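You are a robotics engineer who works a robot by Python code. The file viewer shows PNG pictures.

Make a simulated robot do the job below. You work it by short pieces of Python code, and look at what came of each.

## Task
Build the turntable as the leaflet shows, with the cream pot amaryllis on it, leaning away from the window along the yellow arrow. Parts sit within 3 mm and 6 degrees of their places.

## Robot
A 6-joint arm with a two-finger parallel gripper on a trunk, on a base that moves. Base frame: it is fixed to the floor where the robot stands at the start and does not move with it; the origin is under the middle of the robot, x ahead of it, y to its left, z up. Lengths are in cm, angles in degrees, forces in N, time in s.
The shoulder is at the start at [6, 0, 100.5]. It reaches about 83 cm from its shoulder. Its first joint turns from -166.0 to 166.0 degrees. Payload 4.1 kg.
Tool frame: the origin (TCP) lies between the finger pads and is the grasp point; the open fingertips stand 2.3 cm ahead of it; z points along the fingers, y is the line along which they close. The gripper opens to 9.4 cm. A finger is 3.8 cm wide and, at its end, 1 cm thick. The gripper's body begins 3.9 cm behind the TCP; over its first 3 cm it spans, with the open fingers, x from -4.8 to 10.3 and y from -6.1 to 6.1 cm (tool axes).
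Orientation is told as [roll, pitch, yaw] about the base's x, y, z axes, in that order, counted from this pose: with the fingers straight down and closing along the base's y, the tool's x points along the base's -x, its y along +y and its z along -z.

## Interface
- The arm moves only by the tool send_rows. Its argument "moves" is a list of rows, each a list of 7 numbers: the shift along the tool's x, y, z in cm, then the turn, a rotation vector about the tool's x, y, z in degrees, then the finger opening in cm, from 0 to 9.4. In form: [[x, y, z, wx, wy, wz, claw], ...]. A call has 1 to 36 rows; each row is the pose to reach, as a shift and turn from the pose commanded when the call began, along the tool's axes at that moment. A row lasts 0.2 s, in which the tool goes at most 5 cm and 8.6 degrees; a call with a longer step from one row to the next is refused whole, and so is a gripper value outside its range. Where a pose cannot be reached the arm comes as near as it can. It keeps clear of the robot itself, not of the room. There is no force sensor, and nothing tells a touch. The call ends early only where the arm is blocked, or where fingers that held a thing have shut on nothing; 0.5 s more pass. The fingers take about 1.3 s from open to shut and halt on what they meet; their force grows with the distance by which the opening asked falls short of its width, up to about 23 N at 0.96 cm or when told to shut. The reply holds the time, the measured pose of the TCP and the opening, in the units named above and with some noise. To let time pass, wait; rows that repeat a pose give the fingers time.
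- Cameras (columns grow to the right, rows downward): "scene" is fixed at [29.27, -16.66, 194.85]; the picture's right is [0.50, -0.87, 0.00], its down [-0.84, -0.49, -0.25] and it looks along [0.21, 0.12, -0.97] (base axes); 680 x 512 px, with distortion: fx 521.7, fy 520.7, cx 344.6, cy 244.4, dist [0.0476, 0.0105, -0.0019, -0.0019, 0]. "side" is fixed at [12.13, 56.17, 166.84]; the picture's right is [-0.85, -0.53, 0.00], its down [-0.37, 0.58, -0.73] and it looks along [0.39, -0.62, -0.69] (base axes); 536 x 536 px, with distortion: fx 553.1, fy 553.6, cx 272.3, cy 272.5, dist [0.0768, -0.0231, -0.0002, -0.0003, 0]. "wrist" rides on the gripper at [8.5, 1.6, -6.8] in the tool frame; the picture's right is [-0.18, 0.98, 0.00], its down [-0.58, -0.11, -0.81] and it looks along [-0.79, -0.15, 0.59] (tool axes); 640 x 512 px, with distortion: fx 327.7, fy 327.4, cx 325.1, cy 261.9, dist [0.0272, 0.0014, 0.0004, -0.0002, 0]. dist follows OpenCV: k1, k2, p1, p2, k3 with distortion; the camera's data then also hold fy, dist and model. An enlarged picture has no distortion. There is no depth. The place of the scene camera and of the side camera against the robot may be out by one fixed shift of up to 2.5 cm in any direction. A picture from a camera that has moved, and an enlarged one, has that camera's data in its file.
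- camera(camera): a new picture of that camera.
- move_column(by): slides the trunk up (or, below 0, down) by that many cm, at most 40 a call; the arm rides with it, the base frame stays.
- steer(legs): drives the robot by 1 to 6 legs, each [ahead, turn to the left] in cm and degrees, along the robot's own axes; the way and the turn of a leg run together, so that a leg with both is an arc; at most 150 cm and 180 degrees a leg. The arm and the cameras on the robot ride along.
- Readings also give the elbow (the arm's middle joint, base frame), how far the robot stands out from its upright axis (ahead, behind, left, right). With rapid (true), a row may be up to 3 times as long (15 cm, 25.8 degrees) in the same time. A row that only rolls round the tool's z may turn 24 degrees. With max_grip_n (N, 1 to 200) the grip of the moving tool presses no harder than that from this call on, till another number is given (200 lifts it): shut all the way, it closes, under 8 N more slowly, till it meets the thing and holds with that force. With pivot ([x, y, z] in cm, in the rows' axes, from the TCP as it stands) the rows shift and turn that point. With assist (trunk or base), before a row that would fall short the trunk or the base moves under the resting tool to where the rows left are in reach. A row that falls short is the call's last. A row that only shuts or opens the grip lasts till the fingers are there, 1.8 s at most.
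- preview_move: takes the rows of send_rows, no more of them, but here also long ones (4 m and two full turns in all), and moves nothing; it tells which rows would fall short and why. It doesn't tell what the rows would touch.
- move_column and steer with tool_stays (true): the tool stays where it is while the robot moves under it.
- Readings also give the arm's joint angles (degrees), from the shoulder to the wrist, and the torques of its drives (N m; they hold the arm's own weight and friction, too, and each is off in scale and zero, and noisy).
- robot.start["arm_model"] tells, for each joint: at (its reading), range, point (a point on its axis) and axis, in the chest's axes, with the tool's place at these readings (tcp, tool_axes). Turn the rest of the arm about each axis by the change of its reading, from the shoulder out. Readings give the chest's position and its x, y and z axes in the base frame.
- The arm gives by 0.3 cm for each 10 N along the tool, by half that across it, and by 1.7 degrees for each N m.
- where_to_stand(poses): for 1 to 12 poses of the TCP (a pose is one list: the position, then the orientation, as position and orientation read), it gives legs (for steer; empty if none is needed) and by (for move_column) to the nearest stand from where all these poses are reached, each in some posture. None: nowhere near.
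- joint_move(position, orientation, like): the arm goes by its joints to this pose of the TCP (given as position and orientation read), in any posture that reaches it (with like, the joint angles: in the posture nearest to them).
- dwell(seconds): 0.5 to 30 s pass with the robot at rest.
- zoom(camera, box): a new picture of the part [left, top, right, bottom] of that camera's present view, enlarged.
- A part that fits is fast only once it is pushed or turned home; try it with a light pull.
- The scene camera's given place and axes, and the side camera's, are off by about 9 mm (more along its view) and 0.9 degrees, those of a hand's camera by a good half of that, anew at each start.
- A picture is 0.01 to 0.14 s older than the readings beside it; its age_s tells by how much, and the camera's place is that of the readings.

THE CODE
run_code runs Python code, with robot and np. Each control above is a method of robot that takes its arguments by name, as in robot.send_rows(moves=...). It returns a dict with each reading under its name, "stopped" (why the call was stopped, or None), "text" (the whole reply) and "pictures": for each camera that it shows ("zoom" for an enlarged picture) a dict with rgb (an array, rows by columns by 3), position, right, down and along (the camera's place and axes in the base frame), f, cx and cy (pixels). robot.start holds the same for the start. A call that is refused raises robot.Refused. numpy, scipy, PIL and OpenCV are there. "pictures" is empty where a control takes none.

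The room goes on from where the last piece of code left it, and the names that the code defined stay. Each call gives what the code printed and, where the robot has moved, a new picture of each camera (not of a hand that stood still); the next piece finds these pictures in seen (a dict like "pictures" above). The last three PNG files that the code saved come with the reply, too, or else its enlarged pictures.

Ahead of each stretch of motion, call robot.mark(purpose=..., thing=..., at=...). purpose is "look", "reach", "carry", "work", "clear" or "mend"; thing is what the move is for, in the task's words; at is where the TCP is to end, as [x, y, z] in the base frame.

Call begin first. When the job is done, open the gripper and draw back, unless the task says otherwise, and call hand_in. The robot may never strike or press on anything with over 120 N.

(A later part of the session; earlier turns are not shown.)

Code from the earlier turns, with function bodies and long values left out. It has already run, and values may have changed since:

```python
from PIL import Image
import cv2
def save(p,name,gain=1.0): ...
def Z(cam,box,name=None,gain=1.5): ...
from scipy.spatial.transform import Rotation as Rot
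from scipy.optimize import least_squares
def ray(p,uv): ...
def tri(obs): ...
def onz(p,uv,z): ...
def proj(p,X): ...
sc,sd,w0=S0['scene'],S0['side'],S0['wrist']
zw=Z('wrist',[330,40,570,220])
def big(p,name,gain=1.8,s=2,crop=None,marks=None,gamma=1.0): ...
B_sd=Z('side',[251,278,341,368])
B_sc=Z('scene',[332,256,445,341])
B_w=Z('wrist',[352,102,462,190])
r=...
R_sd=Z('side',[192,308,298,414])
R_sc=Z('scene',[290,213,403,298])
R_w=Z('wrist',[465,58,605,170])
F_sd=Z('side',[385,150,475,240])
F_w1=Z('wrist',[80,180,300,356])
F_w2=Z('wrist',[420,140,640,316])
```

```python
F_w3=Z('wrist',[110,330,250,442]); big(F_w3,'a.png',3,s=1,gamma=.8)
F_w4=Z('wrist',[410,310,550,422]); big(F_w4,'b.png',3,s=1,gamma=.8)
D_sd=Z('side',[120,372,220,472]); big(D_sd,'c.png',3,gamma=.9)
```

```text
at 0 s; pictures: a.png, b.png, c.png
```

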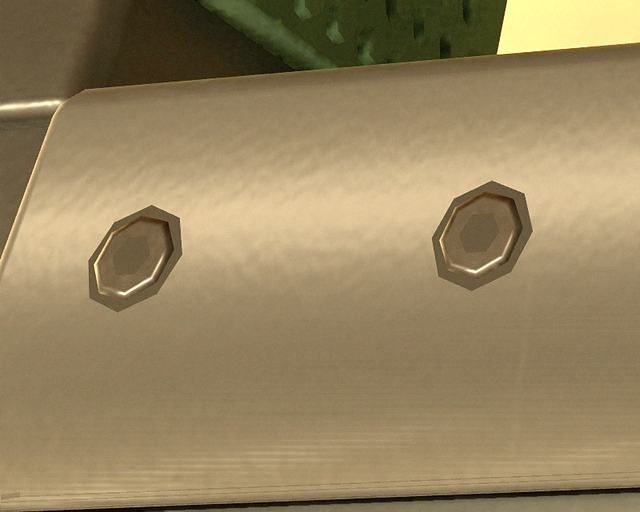

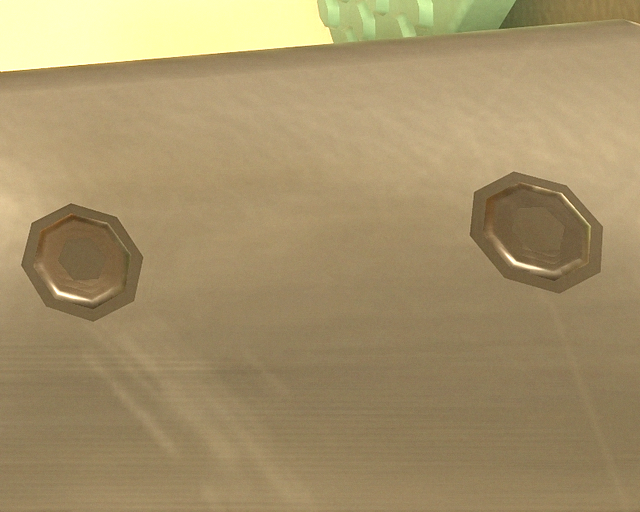

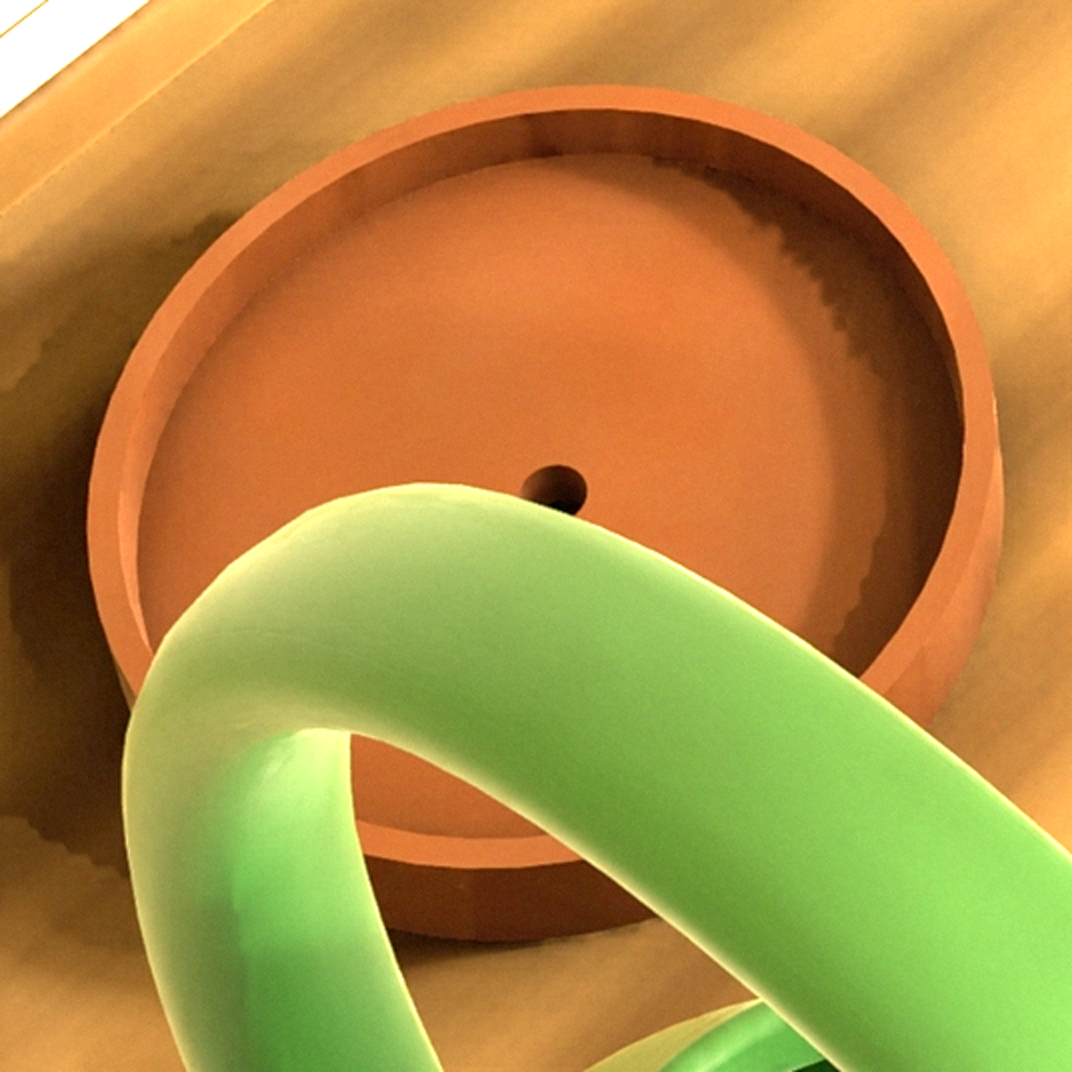

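```python
P_sc=Z('scene',[425,290,585,410]); big(P_sc,'a.png',1.8)
P_sd=Z('side',[260,100,456,296]); big(P_sd,'b.png',1.6)
P_w=Z('wrist',[160,110,380,286]); big(P_w,'c.png',1.6)
P_sd2=Z('side',[303,210,393,300]); P_sd3=Z('side',[325,100,415,190])
```

```text
at 0 s; pictures: a.png, b.png, c.png
```

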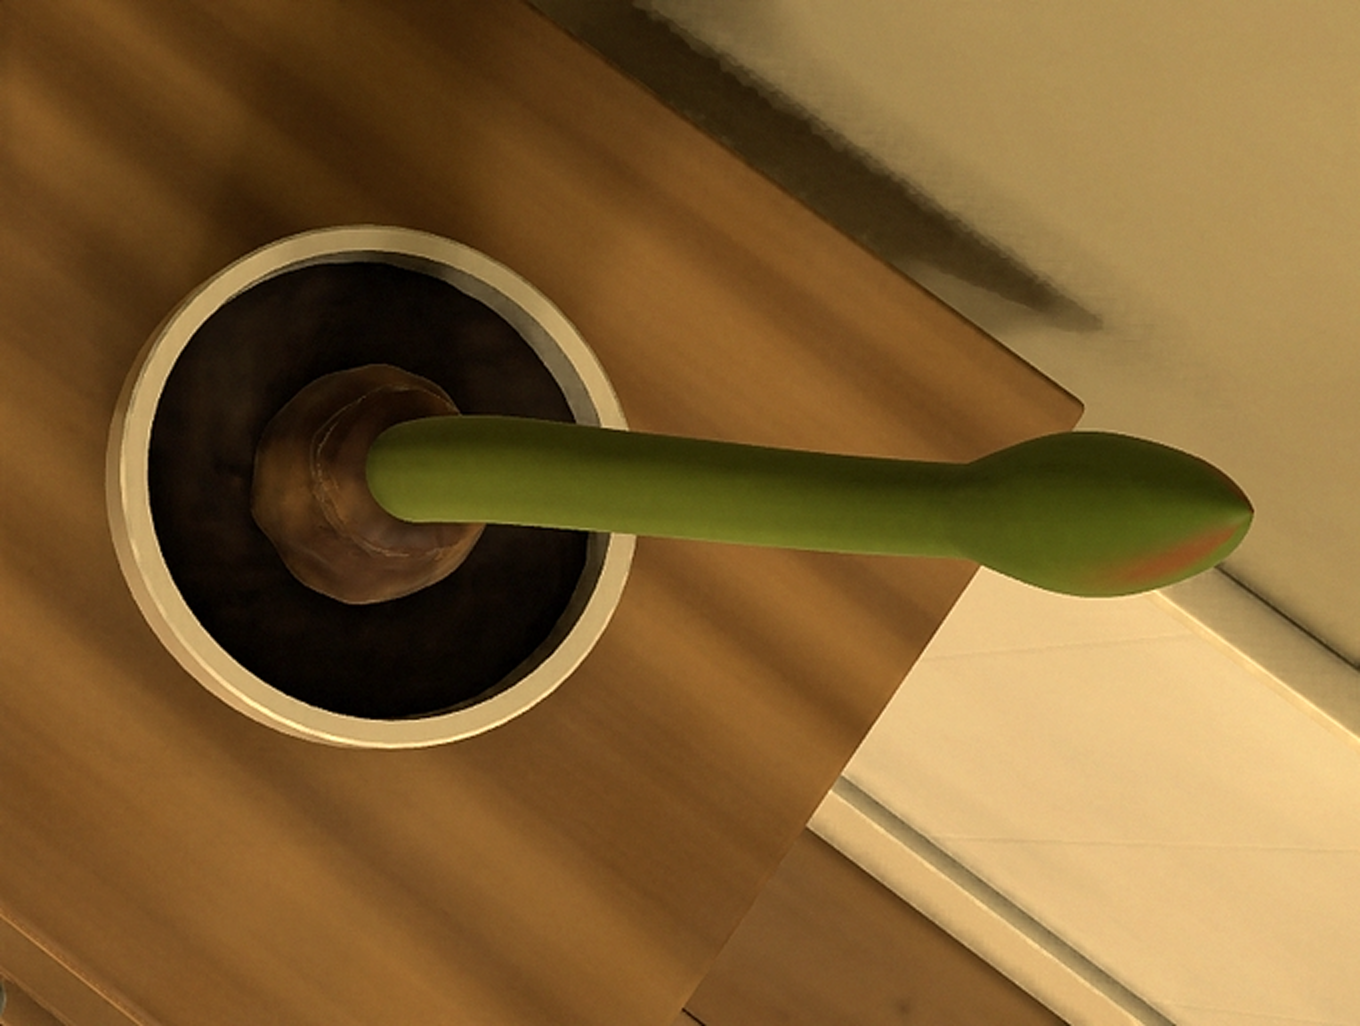

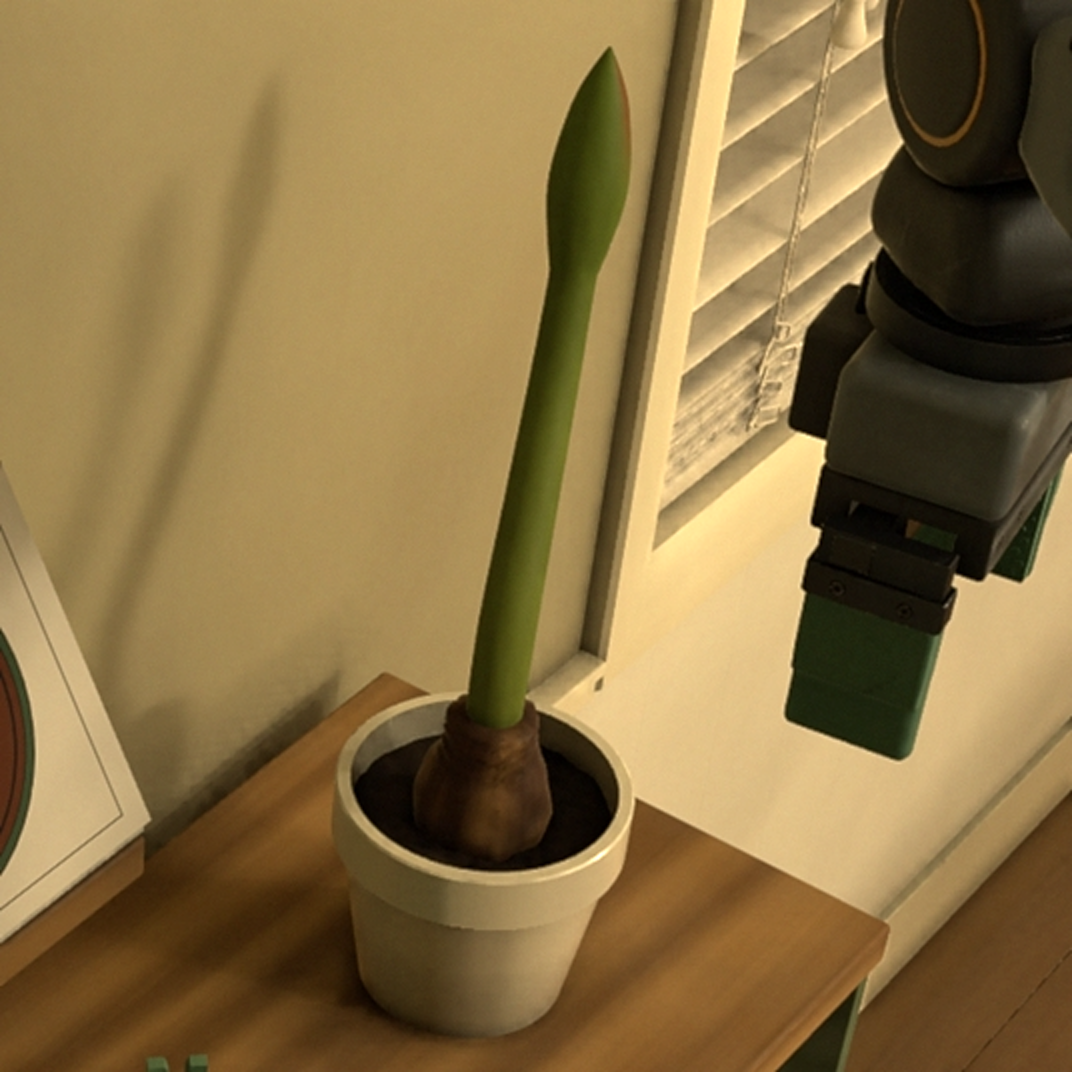

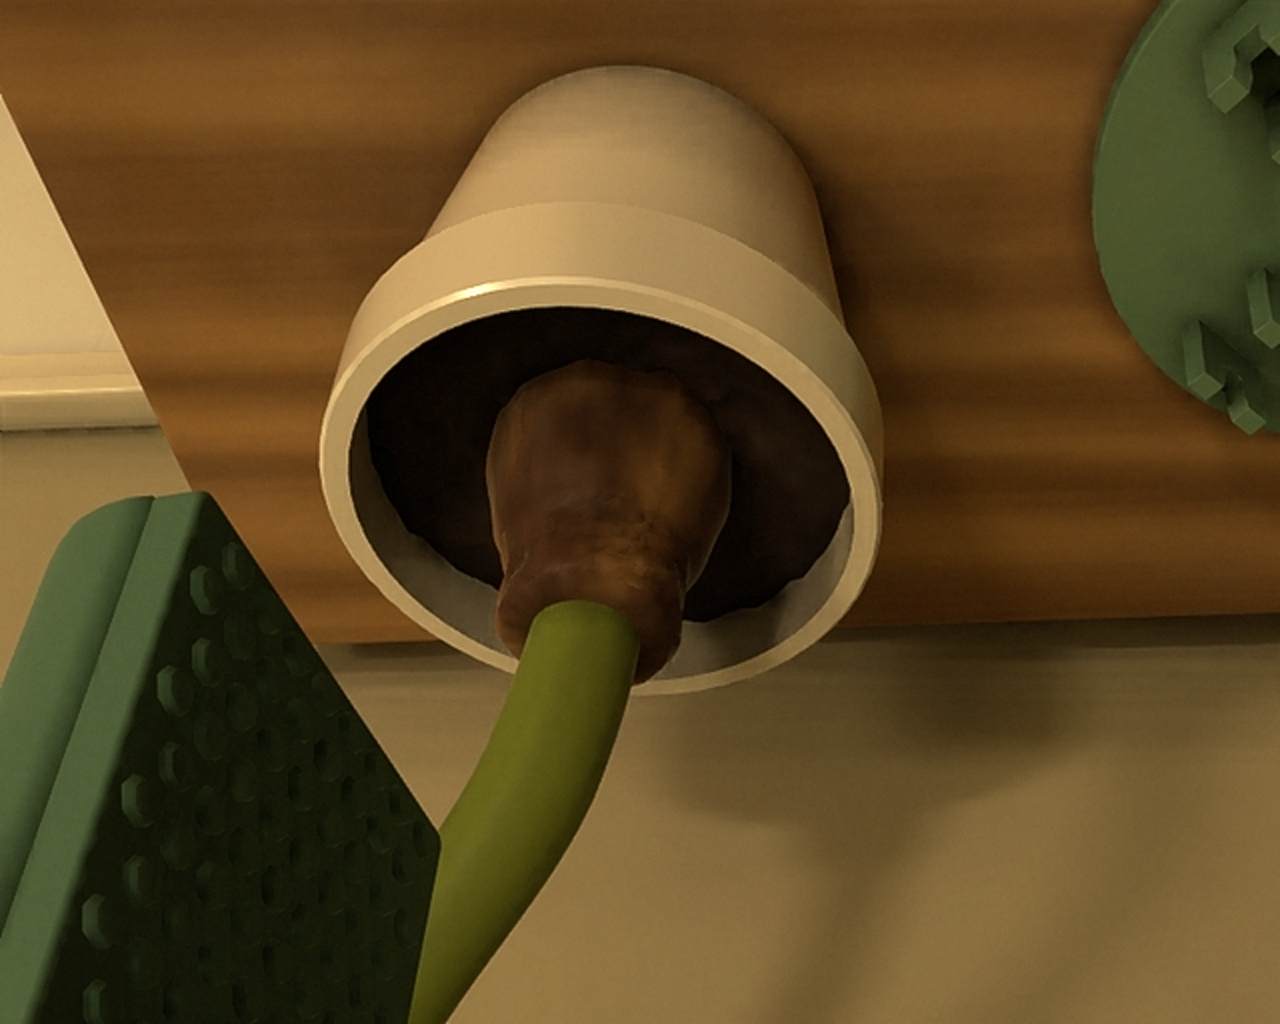

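```python
R0=np.diag([-1.,1,-1])
def RofO(o): return Rot.from_euler('xyz',o,degrees=True).as_matrix()@R0
def OofR(R): return Rot.from_matrix(R@R0).as_euler('xyz',degrees=True)
def rv(w): return cv2.Rodrigues(np.radians(np.array(w,float)))[0]
def ortho(M):
    U,_,V=np.linalg.svd(M); return U@V
def axes(p): return ortho(np.stack([p['right'],p['down'],p['along']],1))
POSES={0:(np.array(robot.start['position']),RofO(robot.start['orientation']))}
HE_R=R0.T@axes(w0); HE_t=np.array([8.5,1.6,-6.8])
NOM={'scene':(sc['position'],axes(sc)),'side':(sd['position'],axes(sd))}
PAR={};PRI={}
def par(n,v,s=100.):
    v=np.atleast_1d(np.array(v,float)); PAR[n]=v.copy(); PRI[n]=(v.copy(),np.ones(len(v))*s)
par('scene',np.zeros(6),np.array([1.6,1.6,2,.7,.7,.7])); par('side',np.zeros(6),np.array([1.8,1.8,1.8,.7,.7,.7]))
par('he',np.zeros(6),np.array([.4,.4,.4,.4,.4,.4]))
PS=np.array([.04,.04,.04,.08,.08,.08])
par('p0',np.zeros(6),PS)
def tool(P,i):
    t,R=POSES[i]; d=P['p%d'%i]; return t+d[:3],rv(d[3:])@R
def campose(P,c):
    if isinstance(c,str): t,R=NOM[c]; d=P[c]; return t+d[:3],rv(d[3:])@R
    t,R=tool(P,c); d=P['he']; return t+R@(HE_t+d[:3]),R@rv(d[3:])@HE_R
def cal(p,c,P=None):
    t,R=campose(P or PAR,c); q=dict(p); q.update(position=t,right=R[:,0],down=R[:,1],along=R[:,2]); return q
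OBS=[];CIRC=[]
def h(uv,s=2): return (np.array(uv,float)+.5)/s-.5
def norm(p,uv):
    o,d=ray(p,uv); c=np.linalg.solve(np.stack([p['right'],p['down'],p['along']],1),d); return c[:2]/c[2]
def ob(p,c,f,uv,sig=.6,s=2,tag=''): OBS.append((c,f,norm(p,h(uv,s)),p['f']/sig,tag))
def oc(p,c,f,uvs,sig=.7,s=2,tag=''): CIRC.append((c,f,np.array([np.r_[norm(p,h(uv,s)),1] for uv in uvs]),p['f']/sig,tag))
def resid(P,split=False):
    C={};out=[]
    for c,f,n,w,tag in OBS:
        if c not in C: C[c]=campose(P,c)
        t,R=C[c]; x=(f(P)-t)@R; out.append((x[:2]/x[2]-n)*w)
    for c,f,n,w,tag in CIRC:
        if c not in C: C[c]=campose(P,c)
        t,R=C[c]; q=f(P); d=n@R.T; s=(q[2]-t[2])/d[:,2]; X=t+d*s[:,None]
        out.append((np.hypot(X[:,0]-q[0],X[:,1]-q[1])-q[3])/s*w*.8)
    for f in EXTRA: out.append(f(P,C))
    return out if split else np.concatenate(out)
EXTRA=[]
def solve(names=None,show=True,quiet=()):
    names=names or list(PAR); L=[len(PAR[n]) for n in names]; I=np.r_[0,np.cumsum(L)]
    def un(x):
        P=dict(PAR)
        for i,n in enumerate(names): P[n]=x[I[i]:I[i+1]]
        return P
    m=np.concatenate([PRI[n][0] for n in names]); s=np.concatenate([PRI[n][1] for n in names])
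    r=least_squares(lambda x:np.r_[resid(un(x)),(x-m)/s],np.concatenate([PAR[n] for n in names]),loss='soft_l1',f_scale=2.5,x_scale='jac',max_nfev=60)
    PAR.update(un(r.x)); sg=np.sqrt(np.diag(np.linalg.inv(r.jac.T@r.jac)))
    if show:
        print('rms',np.sqrt(np.mean(r.fun**2)),r.nfev)
        for i,n in enumerate(names):
            if n not in quiet: print(n,PAR[n].round(3),'+-',sg[I[i]:I[i+1]].round(2))
        for o,e in zip(OBS+CIRC,resid(PAR,True)):
            if np.abs(e).max()>3.5: print('  out',o[0],o[4],e.round(1))
np.set_printoptions(suppress=True,linewidth=170)
par('base',[50.4,-13.2,80.2,37]); par('fork',[4.2,4.8,6.4,7.0,1.25,2.1]); par('hubz',[0])
def cs(a): a=np.radians(a); return np.array([np.cos(a),np.sin(a),0])
def FK(k,ri,t,low=0): return lambda P: P['base'][:3]+cs(P['base'][3]+90*k)*P['fork'][ri]+cs(P['base'][3]+90*k+90)*t*P['fork'][4]-np.array([0,0,low*P['fork'][5]])
def forks(p,c,L,**kw):
    for e in L: ob(p,c,FK(*e[:-1]),e[-1],tag=str(e),**kw)
forks(B_sc,'scene',[(0,3,1,(560,140)),(0,3,-1,(690,126)),(0,2,-1,(693,157)),(0,2,1,(565,172)),(0,1,1,(580,254)),(0,1,-1,(707,238)),(0,0,-1,(710,269)),(0,0,1,(583,285)),
(1,3,-1,(302,475)),(1,2,-1,(333,472)),(1,3,1,(318,602)),(1,2,1,(349,598)),(1,1,-1,(420,461)),(1,0,-1,(451,458)),(1,1,1,(436,588)),(1,0,1,(467,584)),
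(2,0,-1,(645,720)),(2,0,1,(776,704)),(2,1,1,(780,736)),(2,1,-1,(649,752)),(2,2,-1,(662,840)),(2,2,1,(794,823)),(2,3,1,(798,855)),(2,3,-1,(666,872)),
(3,0,1,(887,401)),(3,1,1,(919,398)),(3,1,-1,(937,526)),(3,0,-1,(906,530)),(3,2,1,(1005,386)),(3,3,1,(1037,383)),(3,3,-1,(1055,510)),(3,2,-1,(1024,514))])
forks(B_sd,'side',[(3,3,1,(425,185)),(3,3,-1,(554,179)),(3,2,-1,(557,198)),(3,2,1,(426,205)),(3,1,1,(437,269)),(3,1,-1,(568,263)),(3,0,-1,(570,284)),(3,0,1,(439,291)),(3,0,1,1,(438,368)),(3,0,-1,1,(566,363)),
(1,0,-1,(486,630)),(1,0,1,(626,622)),(1,1,1,(628,647)),(1,1,-1,(489,656)),(1,2,-1,(499,726)),(1,2,1,(640,718)),(1,3,1,(643,745)),(1,3,-1,(503,753)),(1,3,-1,1,(502,828)),(1,3,1,1,(638,821)),
(0,3,-1,(145,425)),(0,2,-1,(178,423)),(0,2,1,(186,522)),(0,3,1,(151,524)),(0,3,1,1,(153,601)),(0,2,1,1,(187,599)),(0,1,-1,(266,418)),(0,0,-1,(299,416)),(0,0,1,(309,516)),(0,1,1,(275,518)),
(2,0,1,(747,395)),(2,1,1,(780,393)),(2,1,-1,(797,489)),(2,0,-1,(763,491)),(2,2,1,(867,388)),(2,3,1,(900,387)),(2,3,-1,(918,483)),(2,2,-1,(884,485)),(2,3,-1,1,(909,559)),(2,2,-1,1,(877,561))])
forks(B_w,0,[(2,3,-1,(359,135)),(2,2,-1,(390,171)),(2,3,1,(187,287)),(2,2,1,(222,320)),(2,1,-1,(484,261)),(2,0,-1,(516,295)),(2,1,1,(314,406)),(2,0,1,(347,438)),(2,3,-1,1,(337,33)),
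(1,3,1,(1111,103)),(1,2,1,(1063,142)),(1,3,-1,(1228,243)),(1,2,-1,(1180,281)),(1,1,1,(933,245)),(1,0,1,(887,281)),(1,1,-1,(1051,378)),(1,0,-1,(1006,412)),(1,1,1,1,(896,142)),(1,0,1,1,(853,177)),
(0,0,1,(928,709)),(0,1,1,(952,736)),(0,0,-1,(761,825)),(0,1,-1,(786,851)),(0,2,1,(1026,807)),(0,3,1,(1049,832)),(0,2,-1,(860,918)),(0,3,-1,(885,942)),
(3,0,-1,(315,733)),(3,1,-1,(279,762)),(3,0,1,(437,837)),(3,1,1,(401,865)),(3,2,-1,(181,837)),(3,3,-1,(146,865)),(3,2,1,(303,938)),(3,3,1,(269,964))])
HUB=lambda P:P['base'][:3]+np.array([0,0,P['hubz'][0]])
ob(B_sc,'scene',HUB,(677,496));ob(B_sd,'side',HUB,(529,465));ob(B_w,0,HUB,(643,562),1)
par('rack',[43.5,1,79,-5.5]); par('rail',[.85,1.45,17.5,1.7])
def RK(u,side,ri,low=0): return lambda P:P['rack'][:3]+cs(P['rack'][3])*u*P['rail'][2]+cs(P['rack'][3]+90)*side*P['rail'][ri]-np.array([0,0,low*P['rail'][3]])
def rails(p,c,L,**kw):
    for e in L: ob(p,c,RK(*e[:-1]),e[-1],tag='rk'+str(e),**kw)
rails(R_sd,'side',[(0,1,1,(921,762)),(0,1,0,(940,745)),(0,1,1,1,(919,821)),(1,1,1,(211,303)),(1,1,0,(231,287)),(0,-1,0,(990,690)),(0,-1,1,(1008,673)),(0,-1,0,1,(987,747)),(1,-1,0,(283,241)),(1,-1,1,(302,225))])
rails(R_sc,'scene',[(0,1,1,(254,905)),(0,1,0,(281,923)),(1,1,1,(818,142)),(1,1,0,(843,159)),(0,-1,0,(348,971)),(0,-1,1,(375,990)),(1,-1,0,(911,205)),(1,-1,1,(936,222))])
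rails(R_w,0,[(0,-1,1,(574,192)),(0,-1,0,(622,187)),(0,-1,1,1,(526,125)),(0,-1,0,1,(571,121)),(0,1,0,(753,177)),(0,1,1,(801,173)),(0,1,0,1,(701,111)),(0,1,1,1,(746,107))])
def free(n,v,L,sig=.8):
    par(n,v)
    for p,c,uv in L: ob(p,c,(lambda n:lambda P:P[n])(n),uv,sig,tag=n)
free('pin',[64,-1,82],[(R_sc,'scene',(946,61)),(R_sd,'side',(169,153))])
free('tip',[51,-42,116],[(P_sc,'scene',(1254,513)),(P_sd,'side',(610,46))])
free('tcorner',[66,-48,77],[(P_sc,'scene',(1086,408)),(P_sd,'side',(385,671))],1.2)
free('arrow',[39,-11,77],[(B_sc,'scene',(304,993)),(B_sd,'side',(1034,862)),(zw,0,(485,100))],1.5)
free('leafBR',[45,0,110],[(R_sc,'scene',(294,450)),(P_sd,'side',(123,815))])
par('pot',[48,-33,88,5.7]); par('poto',[6.4])
PI=lambda P:P['pot']; PO=lambda P:np.r_[P['pot'][:3],P['poto']]
oc(P_sc,'scene',PI,[(148,470),(372,250),(390,720),(200,318),(222,655),(548,650),(540,320)],1.2,tag='potin')
oc(P_w,0,PI,[(349,465),(575,306),(852,510),(675,679),(440,620),(770,368)],1.2,tag='potin')
oc(P_sd,'side',PI,[(350,775),(619,795),(495,871),(440,703)],1.2,tag='potin')
# hand features
par('pad',[1.88,4.73,2.28,-2.3],np.array([.04,.04,.04,1])); par('scr',[2.5,-4.5,2,3.7])
def TP(i,f): 
    def g(P): t,R=tool(P,i); return t+R@np.array(f(P))
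    return g
PADP=lambda sx,sy,zi: (lambda P:[sx*P['pad'][0],sy*P['pad'][1],P['pad'][zi]])
for p,e,uv in [(F_w1,(1,-1,2),(666,85)),(F_w1,(-1,-1,2),(901,430)),(F_w1,(1,-1,3),(423,838)),(F_w2,(1,1,2),(292,69)),(F_w2,(-1,1,2),(211,497)),(F_w2,(1,1,3),(626,850))]:
    ob(p,0,TP(0,PADP(*e)),uv,2,tag='pad'+str(e))
ob(F_sd,'side',TP(0,PADP(1,-1,2)),(738,674),1.5,tag='padside')
SCR=lambda sy,i:(lambda P:[P['scr'][0],sy*P['scr'][i],P['scr'][1]])
for p,e,uv,uv2 in [(F_w3,(-1,3),(135,258),(888,302)),(F_w3,(-1,2),(482,235.5),(845,365)),(F_w4,(1,2),(82.5,262),(737,520)),(F_w4,(1,3),(536.5,232),(690,588))]:
    ob(p,0,TP(0,SCR(*e)),uv,1,s=1,tag='scr'); ob(F_sd,'side',TP(0,SCR(*e)),uv2,1,tag='scr')
solve()
```

```text
rms 0.695247007041753 51
scene [ 0.79   0.223  1.001  1.49   0.163 -0.523] +- [0.24 0.5  0.7  0.25 0.12 0.13]
side [ 0.066 -0.49   1.875 -0.279  0.336 -0.215] +- [0.24 0.66 0.49 0.07 0.05 0.13]
he [ 0.549 -0.211 -0.028 -0.313 -0.103  0.148] +- [0.07 0.02 0.08 0.04 0.09 0.1 ]
p0 [-0.001  0.    -0.001 -0.004  0.007  0.009] +- [0.04 0.04 0.04 0.06 0.08 0.08]
base [ 49.051 -13.503  82.867  36.56 ] +- [0.21 0.09 0.3  0.12]
fork [3.999 4.569 6.139 6.712 1.177 2.018] +- [0.04 0.04 0.05 0.06 0.01 0.02]
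hubz [-0.305] +- [0.02]
rack [42.379  0.861 82.593 -6.109] +- [0.17 0.19 0.3  0.13]
rail [ 0.78   1.348 17.814  1.732] +- [0.01 0.01 0.16 0.02]
pin [62.301 -1.262 84.366] +- [0.33 0.18 0.29]
tip [ 49.464 -41.354 117.333] +- [0.22 0.24 0.13]
tcorner [ 58.996 -48.443  80.151] +- [0.31 0.3  0.4 ]
arrow [ 38.088 -11.895  80.534] +- [0.13 0.1  0.33]
leafBR [ 44.831  -0.087 113.001] +- [0.19 0.21 0.14]
pot [ 46.934 -32.187  90.316   5.353] +- [0.2  0.13 0.25 0.05]
poto [6.4] +- [100.]
pad [ 1.815  4.727  2.282 -2.843] +- [0.02 0.03 0.04 0.06]
scr [ 2.575 -4.765  2.138  3.896] +- [0.04 0.07 0.02 0.03]
at 0 s; pictures: none, as the robot has not moved
```

```python
E_sc=Z('scene',[0,130,320,370]); big(E_sc,'a.png',2.2,gamma=.85)
E_sd=Z('side',[100,236,400,536]); big(E_sd,'b.png',2.2,gamma=.85)
E_sc2=Z('scene',[100,272,420,512]); big(E_sc2,'c.png',2.6,gamma=.8)
```

```text
at 0 s; pictures: a.png, b.png, c.png
```

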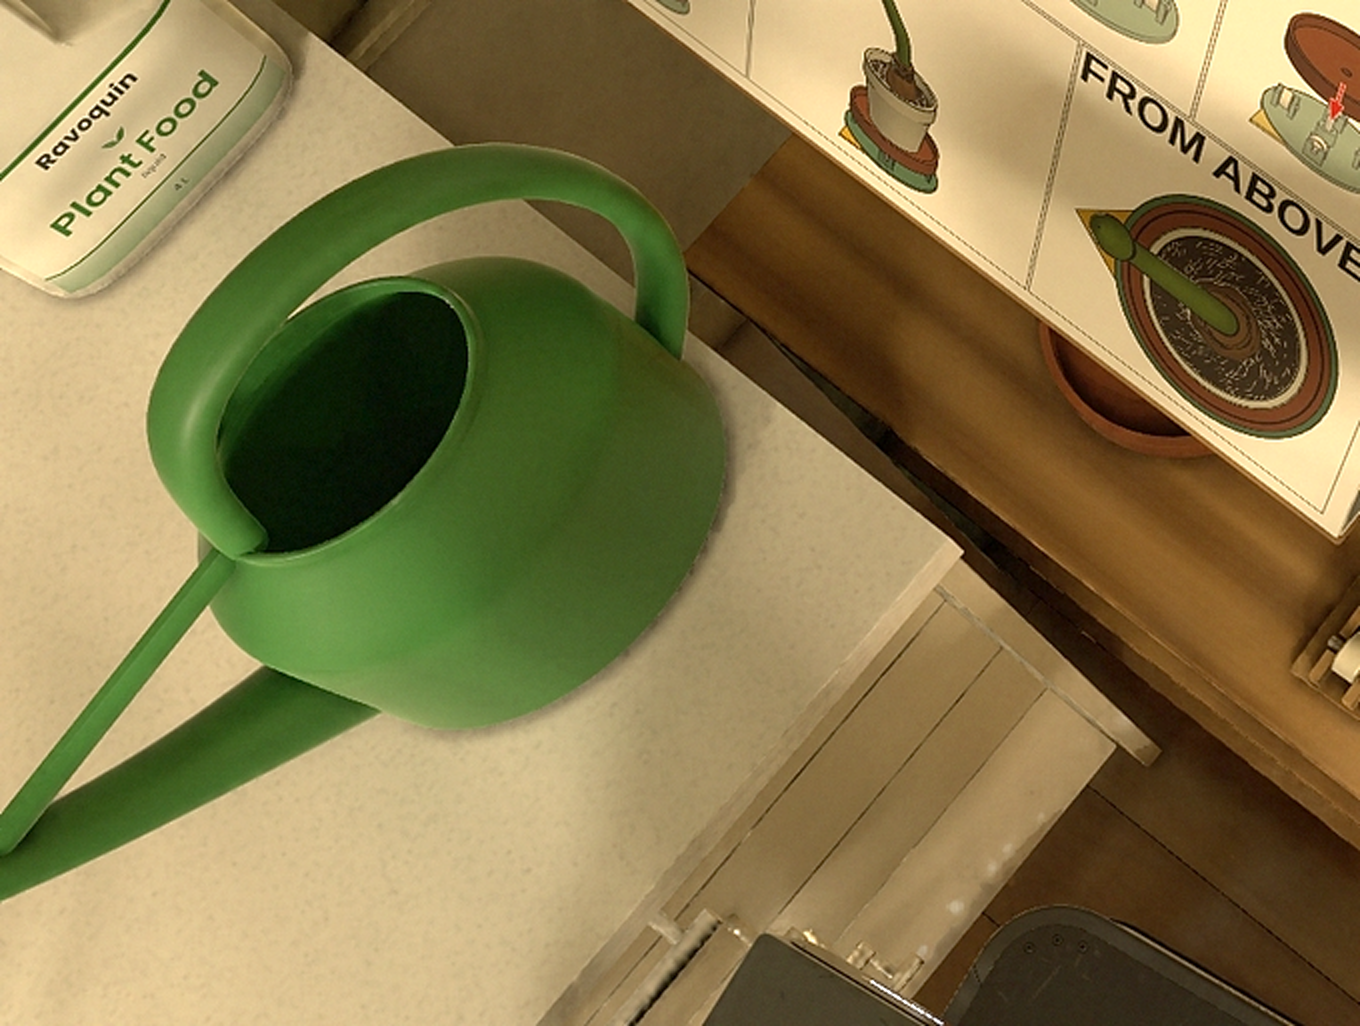

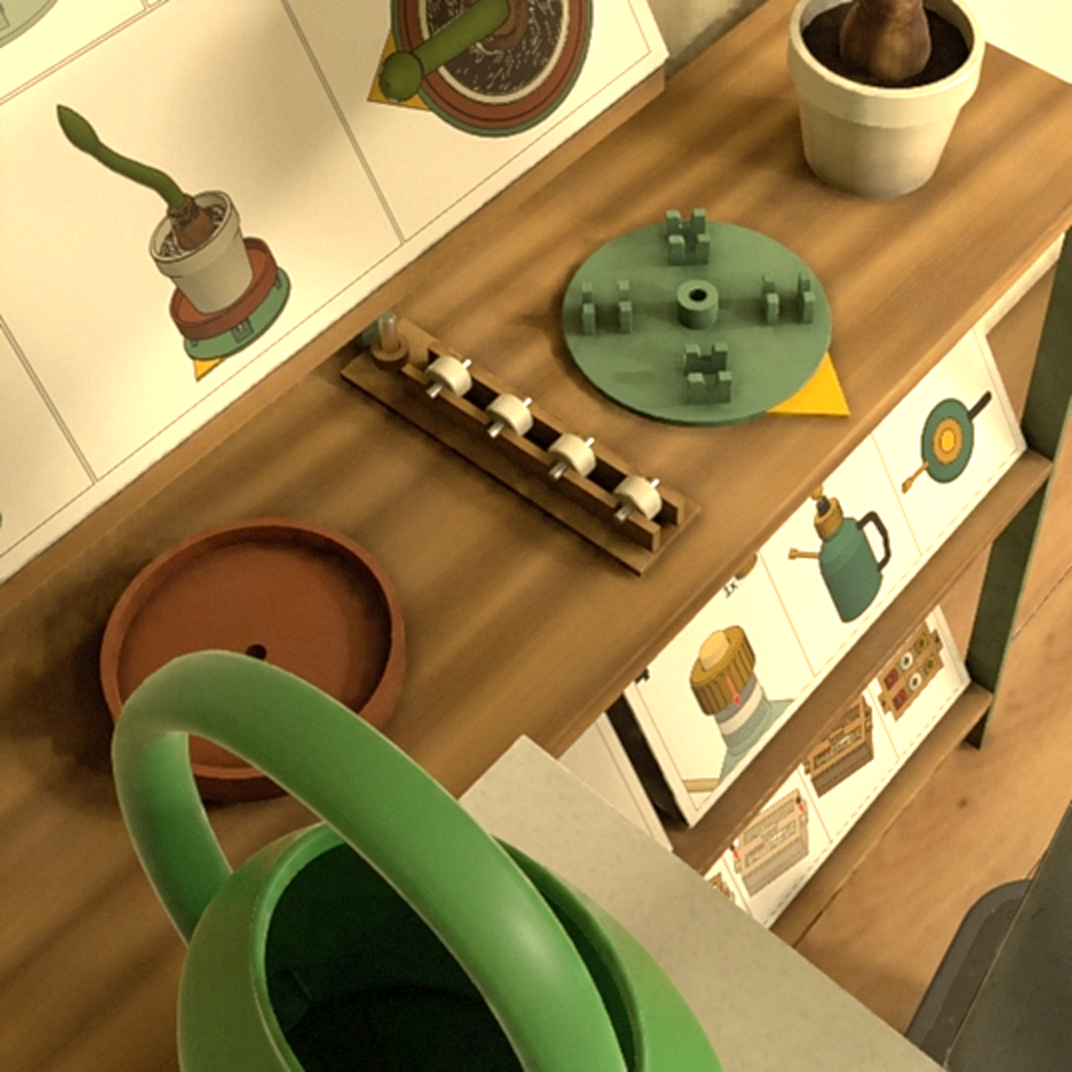

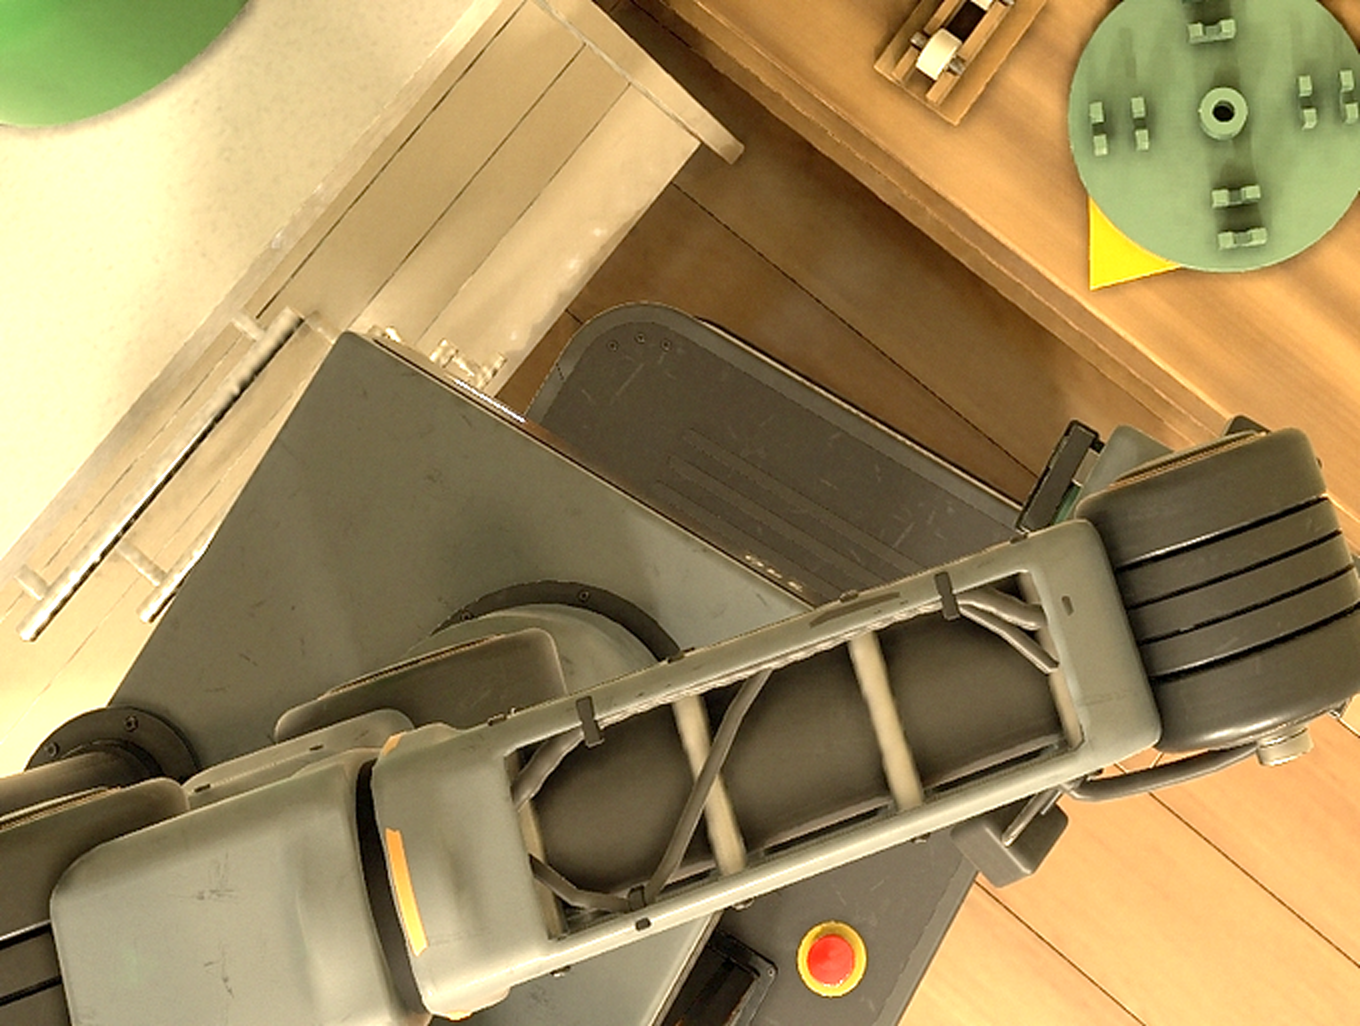

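```python
def T(*L): return tri([(cal(p,c),h(uv)) for p,c,uv in L])
def OZ(p,c,uv,z,s=2): return onz(cal(p,c),h(uv,s),z).round(2)
print('counter corner',T((E_sc,'scene',(953,541)),(E_sd,'side',(524,735))))
print('shelf corner top',T((R_sc,'scene',(333,532)),(P_sd,'side',(142,838))))
X=T((R_sc,'scene',(333,532)),(P_sd,'side',(142,838)))[0]
for dz in (0,1,1.5,2,2.5): print(dz,proj(cal(P_sd,'side'),X-[0,0,dz])*2)
print('shelf side edge',OZ(R_sc,'scene',(775,0),X[2]),OZ(sc,'scene',(394,160),X[2],1),'front edge',OZ(E_sc,'scene',(630,5),X[2]))
print('post foot',[OZ(R_sc,'scene',u,80.2) for u in [(993,40),(1093,110),(1145,50)]])
print('table front',OZ(w0,0,(127,55),80.2,1),OZ(w0,0,(630,28),80.2,1))
par('dish',[53,21,83,7.2]); par('dishi',[6.7]); par('dishf',[81])
DO=lambda P:P['dish']; DI=lambda P:np.r_[P['dish'][:3],P['dishi']]
oc(D_sd,'side',DO,[(600,85),(88,520),(300,174),(850,158),(996,400),(470,868),(140,340)],1,tag='do')
oc(D_sd,'side',DI,[(600,109),(118,510),(964,430),(470,838),(870,668)],1,tag='di')
oc(F_w2,0,DO,[(939,225),(1090,323),(1000,308),(1250,292)],1.5,tag='do')
oc(F_w2,0,DI,[(964,220),(1095,309),(1103,0)],1.5,tag='di')
ob(D_sd,'side',lambda P:np.r_[P['dish'][:2],P['dishf']],(554,493),1.5,tag='dhole')
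solve(['dish','dishi','dishf'])
print(OZ(D_sd,'side',(490,941),80.2), np.linalg.norm(OZ(D_sd,'side',(490,941),80.2)[:2]-PAR['dish'][:2]))
print('can top',T((E_sc,'scene',(440,280)),(E_sd,'side',(300,835))))
for a,b in [((384,853),(873,668)),((527,659),(690,549)),((669,468),(513,434)),((806,280),(343,324))]:
    print(T((R_sc,'scene',a),(R_sd,'side',b)))
zz=82.6
print('axle',[ (OZ(R_sc,'scene',a,zz),OZ(R_sc,'scene',b,zz)) for a,b in [((314,805),(452,900)),((736,234),(873,325))]])
print('tread',OZ(R_sc,'scene',(421,800),zz),OZ(R_sc,'scene',(348,907),zz))
r=robot.preview_move(moves=[[-15,21,25,0,0,0,5]]); print(r['text'])
```

```text
counter corner (array([38.87, 19.33, 90.89]), [0.04, 0.04])
shelf corner top (array([ 44.46,  -0.84, 111.7 ]), [0.14, 0.14])
0 [[145.97169844 839.01030697]]
1 [[145.09188659 865.31614068]]
1.5 [[144.65714423 878.31467002]]
2 [[144.22579058 891.21187889]]
2.5 [[143.79778619 904.00894736]]
shelf side edge [ 54.02  -2.44 111.7 ] [ 65.79  -3.73 111.7 ] front edge [ 49.84  36.56 111.7 ]
post foot [array([64.32, -1.28, 80.2 ]), array([64.02, -3.64, 80.2 ]), array([65.57, -3.94, 80.2 ])]
table front [ 32.4  -44.18  80.2 ] [40.4   9.56 80.2 ]
rms 0.7200231579705322 22
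dish [56.031 18.347 82.55   7.437] +- [0.03 0.02 0.05 0.02]
dishi [6.93] +- [0.02]
dishf [81.413] +- [0.1]
[52.25 24.71 80.2 ] 7.401569022224543
can top (array([ 35.7 ,  35.78, 112.33]), [0.31, 0.31])
(array([44.52,  0.66, 82.36]), [0.0, 0.0])
(array([48.96,  0.17, 82.38]), [0.01, 0.01])
(array([53.4 , -0.33, 82.38]), [0.01, 0.01])
(array([57.81, -0.79, 82.43]), [0.01, 0.01])
axle [(array([44.64,  2.19, 82.6 ]), array([44.35, -0.9 , 82.6 ])), (array([57.92,  0.78, 82.6 ]), array([57.62, -2.33, 82.6 ]))]
tread [45.68  0.53 82.6 ] [43.31  0.69 82.6 ]
every row is in reach
at 0 s; pictures: scene, wrist, side
```

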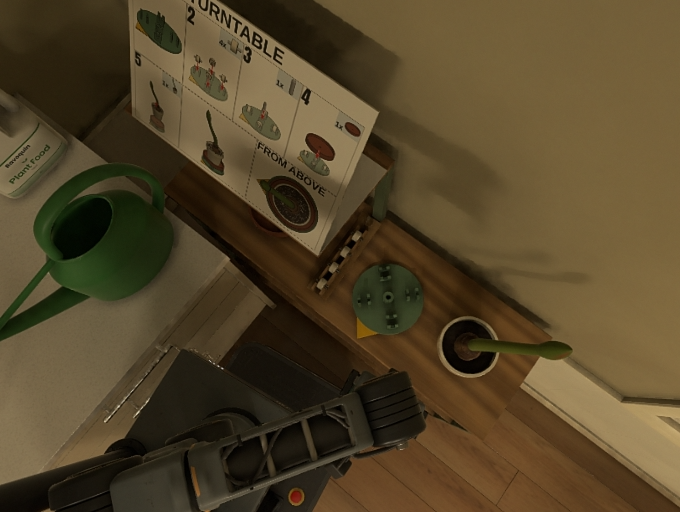

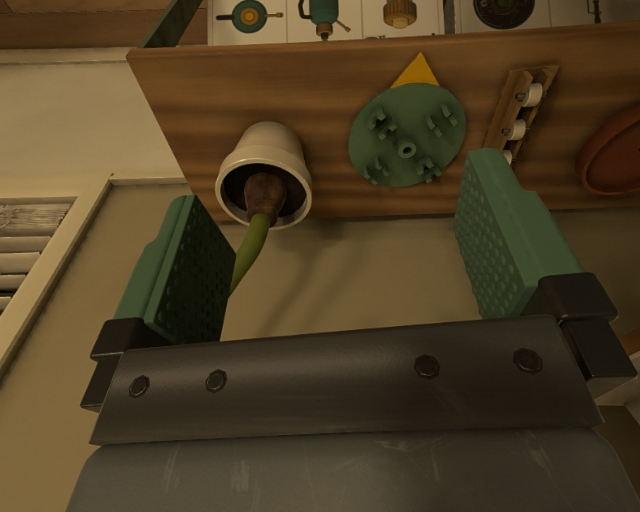

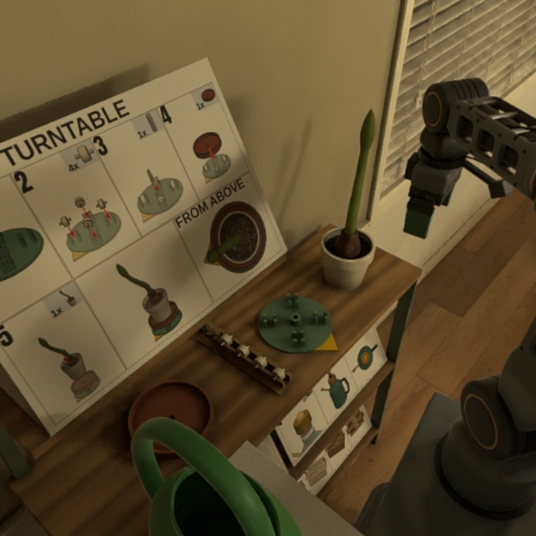

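```python
for z in (80,84.4): print('plate',z,OZ(E_sc2,'scene',(343,333),z),OZ(E_sc2,'scene',(115,700),z),OZ(E_sc2,'scene',(810,605),z))
print('counter edge',OZ(E_sc,'scene',(540,1020),90.9),OZ(E_sc2,'scene',(0,555),90.9))
for z in (75,80,85): print('handle',z,OZ(E_sc2,'scene',(295,315),z),OZ(E_sc2,'scene',(27,635),z))
for z in (50,60,65): print('handle2',z,OZ(E_sc2,'scene',(146,618),z))
print('plinth',OZ(E_sc2,'scene',(735,162),0))
H_sd=Z('side',[376,70,536,240]); 
t,R=tool(PAR,0)
def boxpts(lo,hi,n=12):
    L=[]
    for ax in range(3):
        o=[i for i in range(3) if i!=ax]
        for a in (lo,hi):
            for b in (lo,hi):
                for s in np.linspace(lo[ax],hi[ax],n):
                    p=np.zeros(3);p[ax]=s;p[o[0]]=a[o[0]];p[o[1]]=b[o[1]];L.append(p)
    return np.array(L)
pts=np.r_[boxpts([-2.6,-4.6,-9.5],[2.6,4.6,-3.9]),boxpts([8,-0.5,-9],[11,3.3,-6])]
big(H_sd,'a.png',2.6,gamma=.8,marks=proj(cal(H_sd,'side'),t+pts@R.T))
big(F_sd,'b.png',2.6,gamma=.8,marks=proj(cal(F_sd,'side'),t+pts@R.T))
for uv in [(1130,495),(1180,755),(1300,430),(1290,765),(800,625),(880,860),(1085,520),(1160,745)]: print(uv,OZ(E_sc2,'scene',uv,134))
for uv in [(950,830),(1000,887),(1068,818),(1035,870)]: print('cam',uv,OZ(E_sc2,'scene',uv,122.5))
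```

```text
plate 80 [17.35 20.38 80.  ] [-2.98 20.25 80.  ] [17.81 -7.3  80.  ]
plate 84.4 [17.83 18.99 84.4 ] [-1.73 18.86 84.4 ] [18.28 -7.65 84.4 ]
counter edge [10.31 23.7  90.9 ] [ 2.6  25.01 90.9 ]
handle 75 [16.31 24.76 75.  ] [-4.09 27.69 75.  ]
handle 80 [16.88 23.06 80.  ] [-2.68 25.87 80.  ]
handle 85 [17.45 21.35 85.  ] [-1.26 24.04 85.  ]
handle2 50 [-6.61 30.88 50.  ]
handle2 60 [-4.1  27.64 60.  ]
handle2 65 [-2.84 26.01 65.  ]
plinth [37.9  23.89  0.  ]
(1130, 495) [ 30.14 -17.55 134.  ]
(1180, 755) [ 25.09 -21.81 134.  ]
(1300, 430) [ 33.85 -20.69 134.  ]
(1290, 765) [ 26.29 -24.39 134.  ]
(800, 625) [ 22.96 -11.59 134.  ]
(880, 860) [ 19.06 -16.34 134.  ]
(1085, 520) [ 28.99 -16.82 134.  ]
(1160, 745) [ 25.05 -21.24 134.  ]
cam (950, 830) [ 18.81 -17.75 122.5 ]
cam (1000, 887) [ 18.17 -19.87 122.5 ]
cam (1068, 818) [ 20.9  -20.71 122.5 ]
cam (1035, 870) [ 19.12 -20.56 122.5 ]
at 0 s; pictures: a.png, b.png
```

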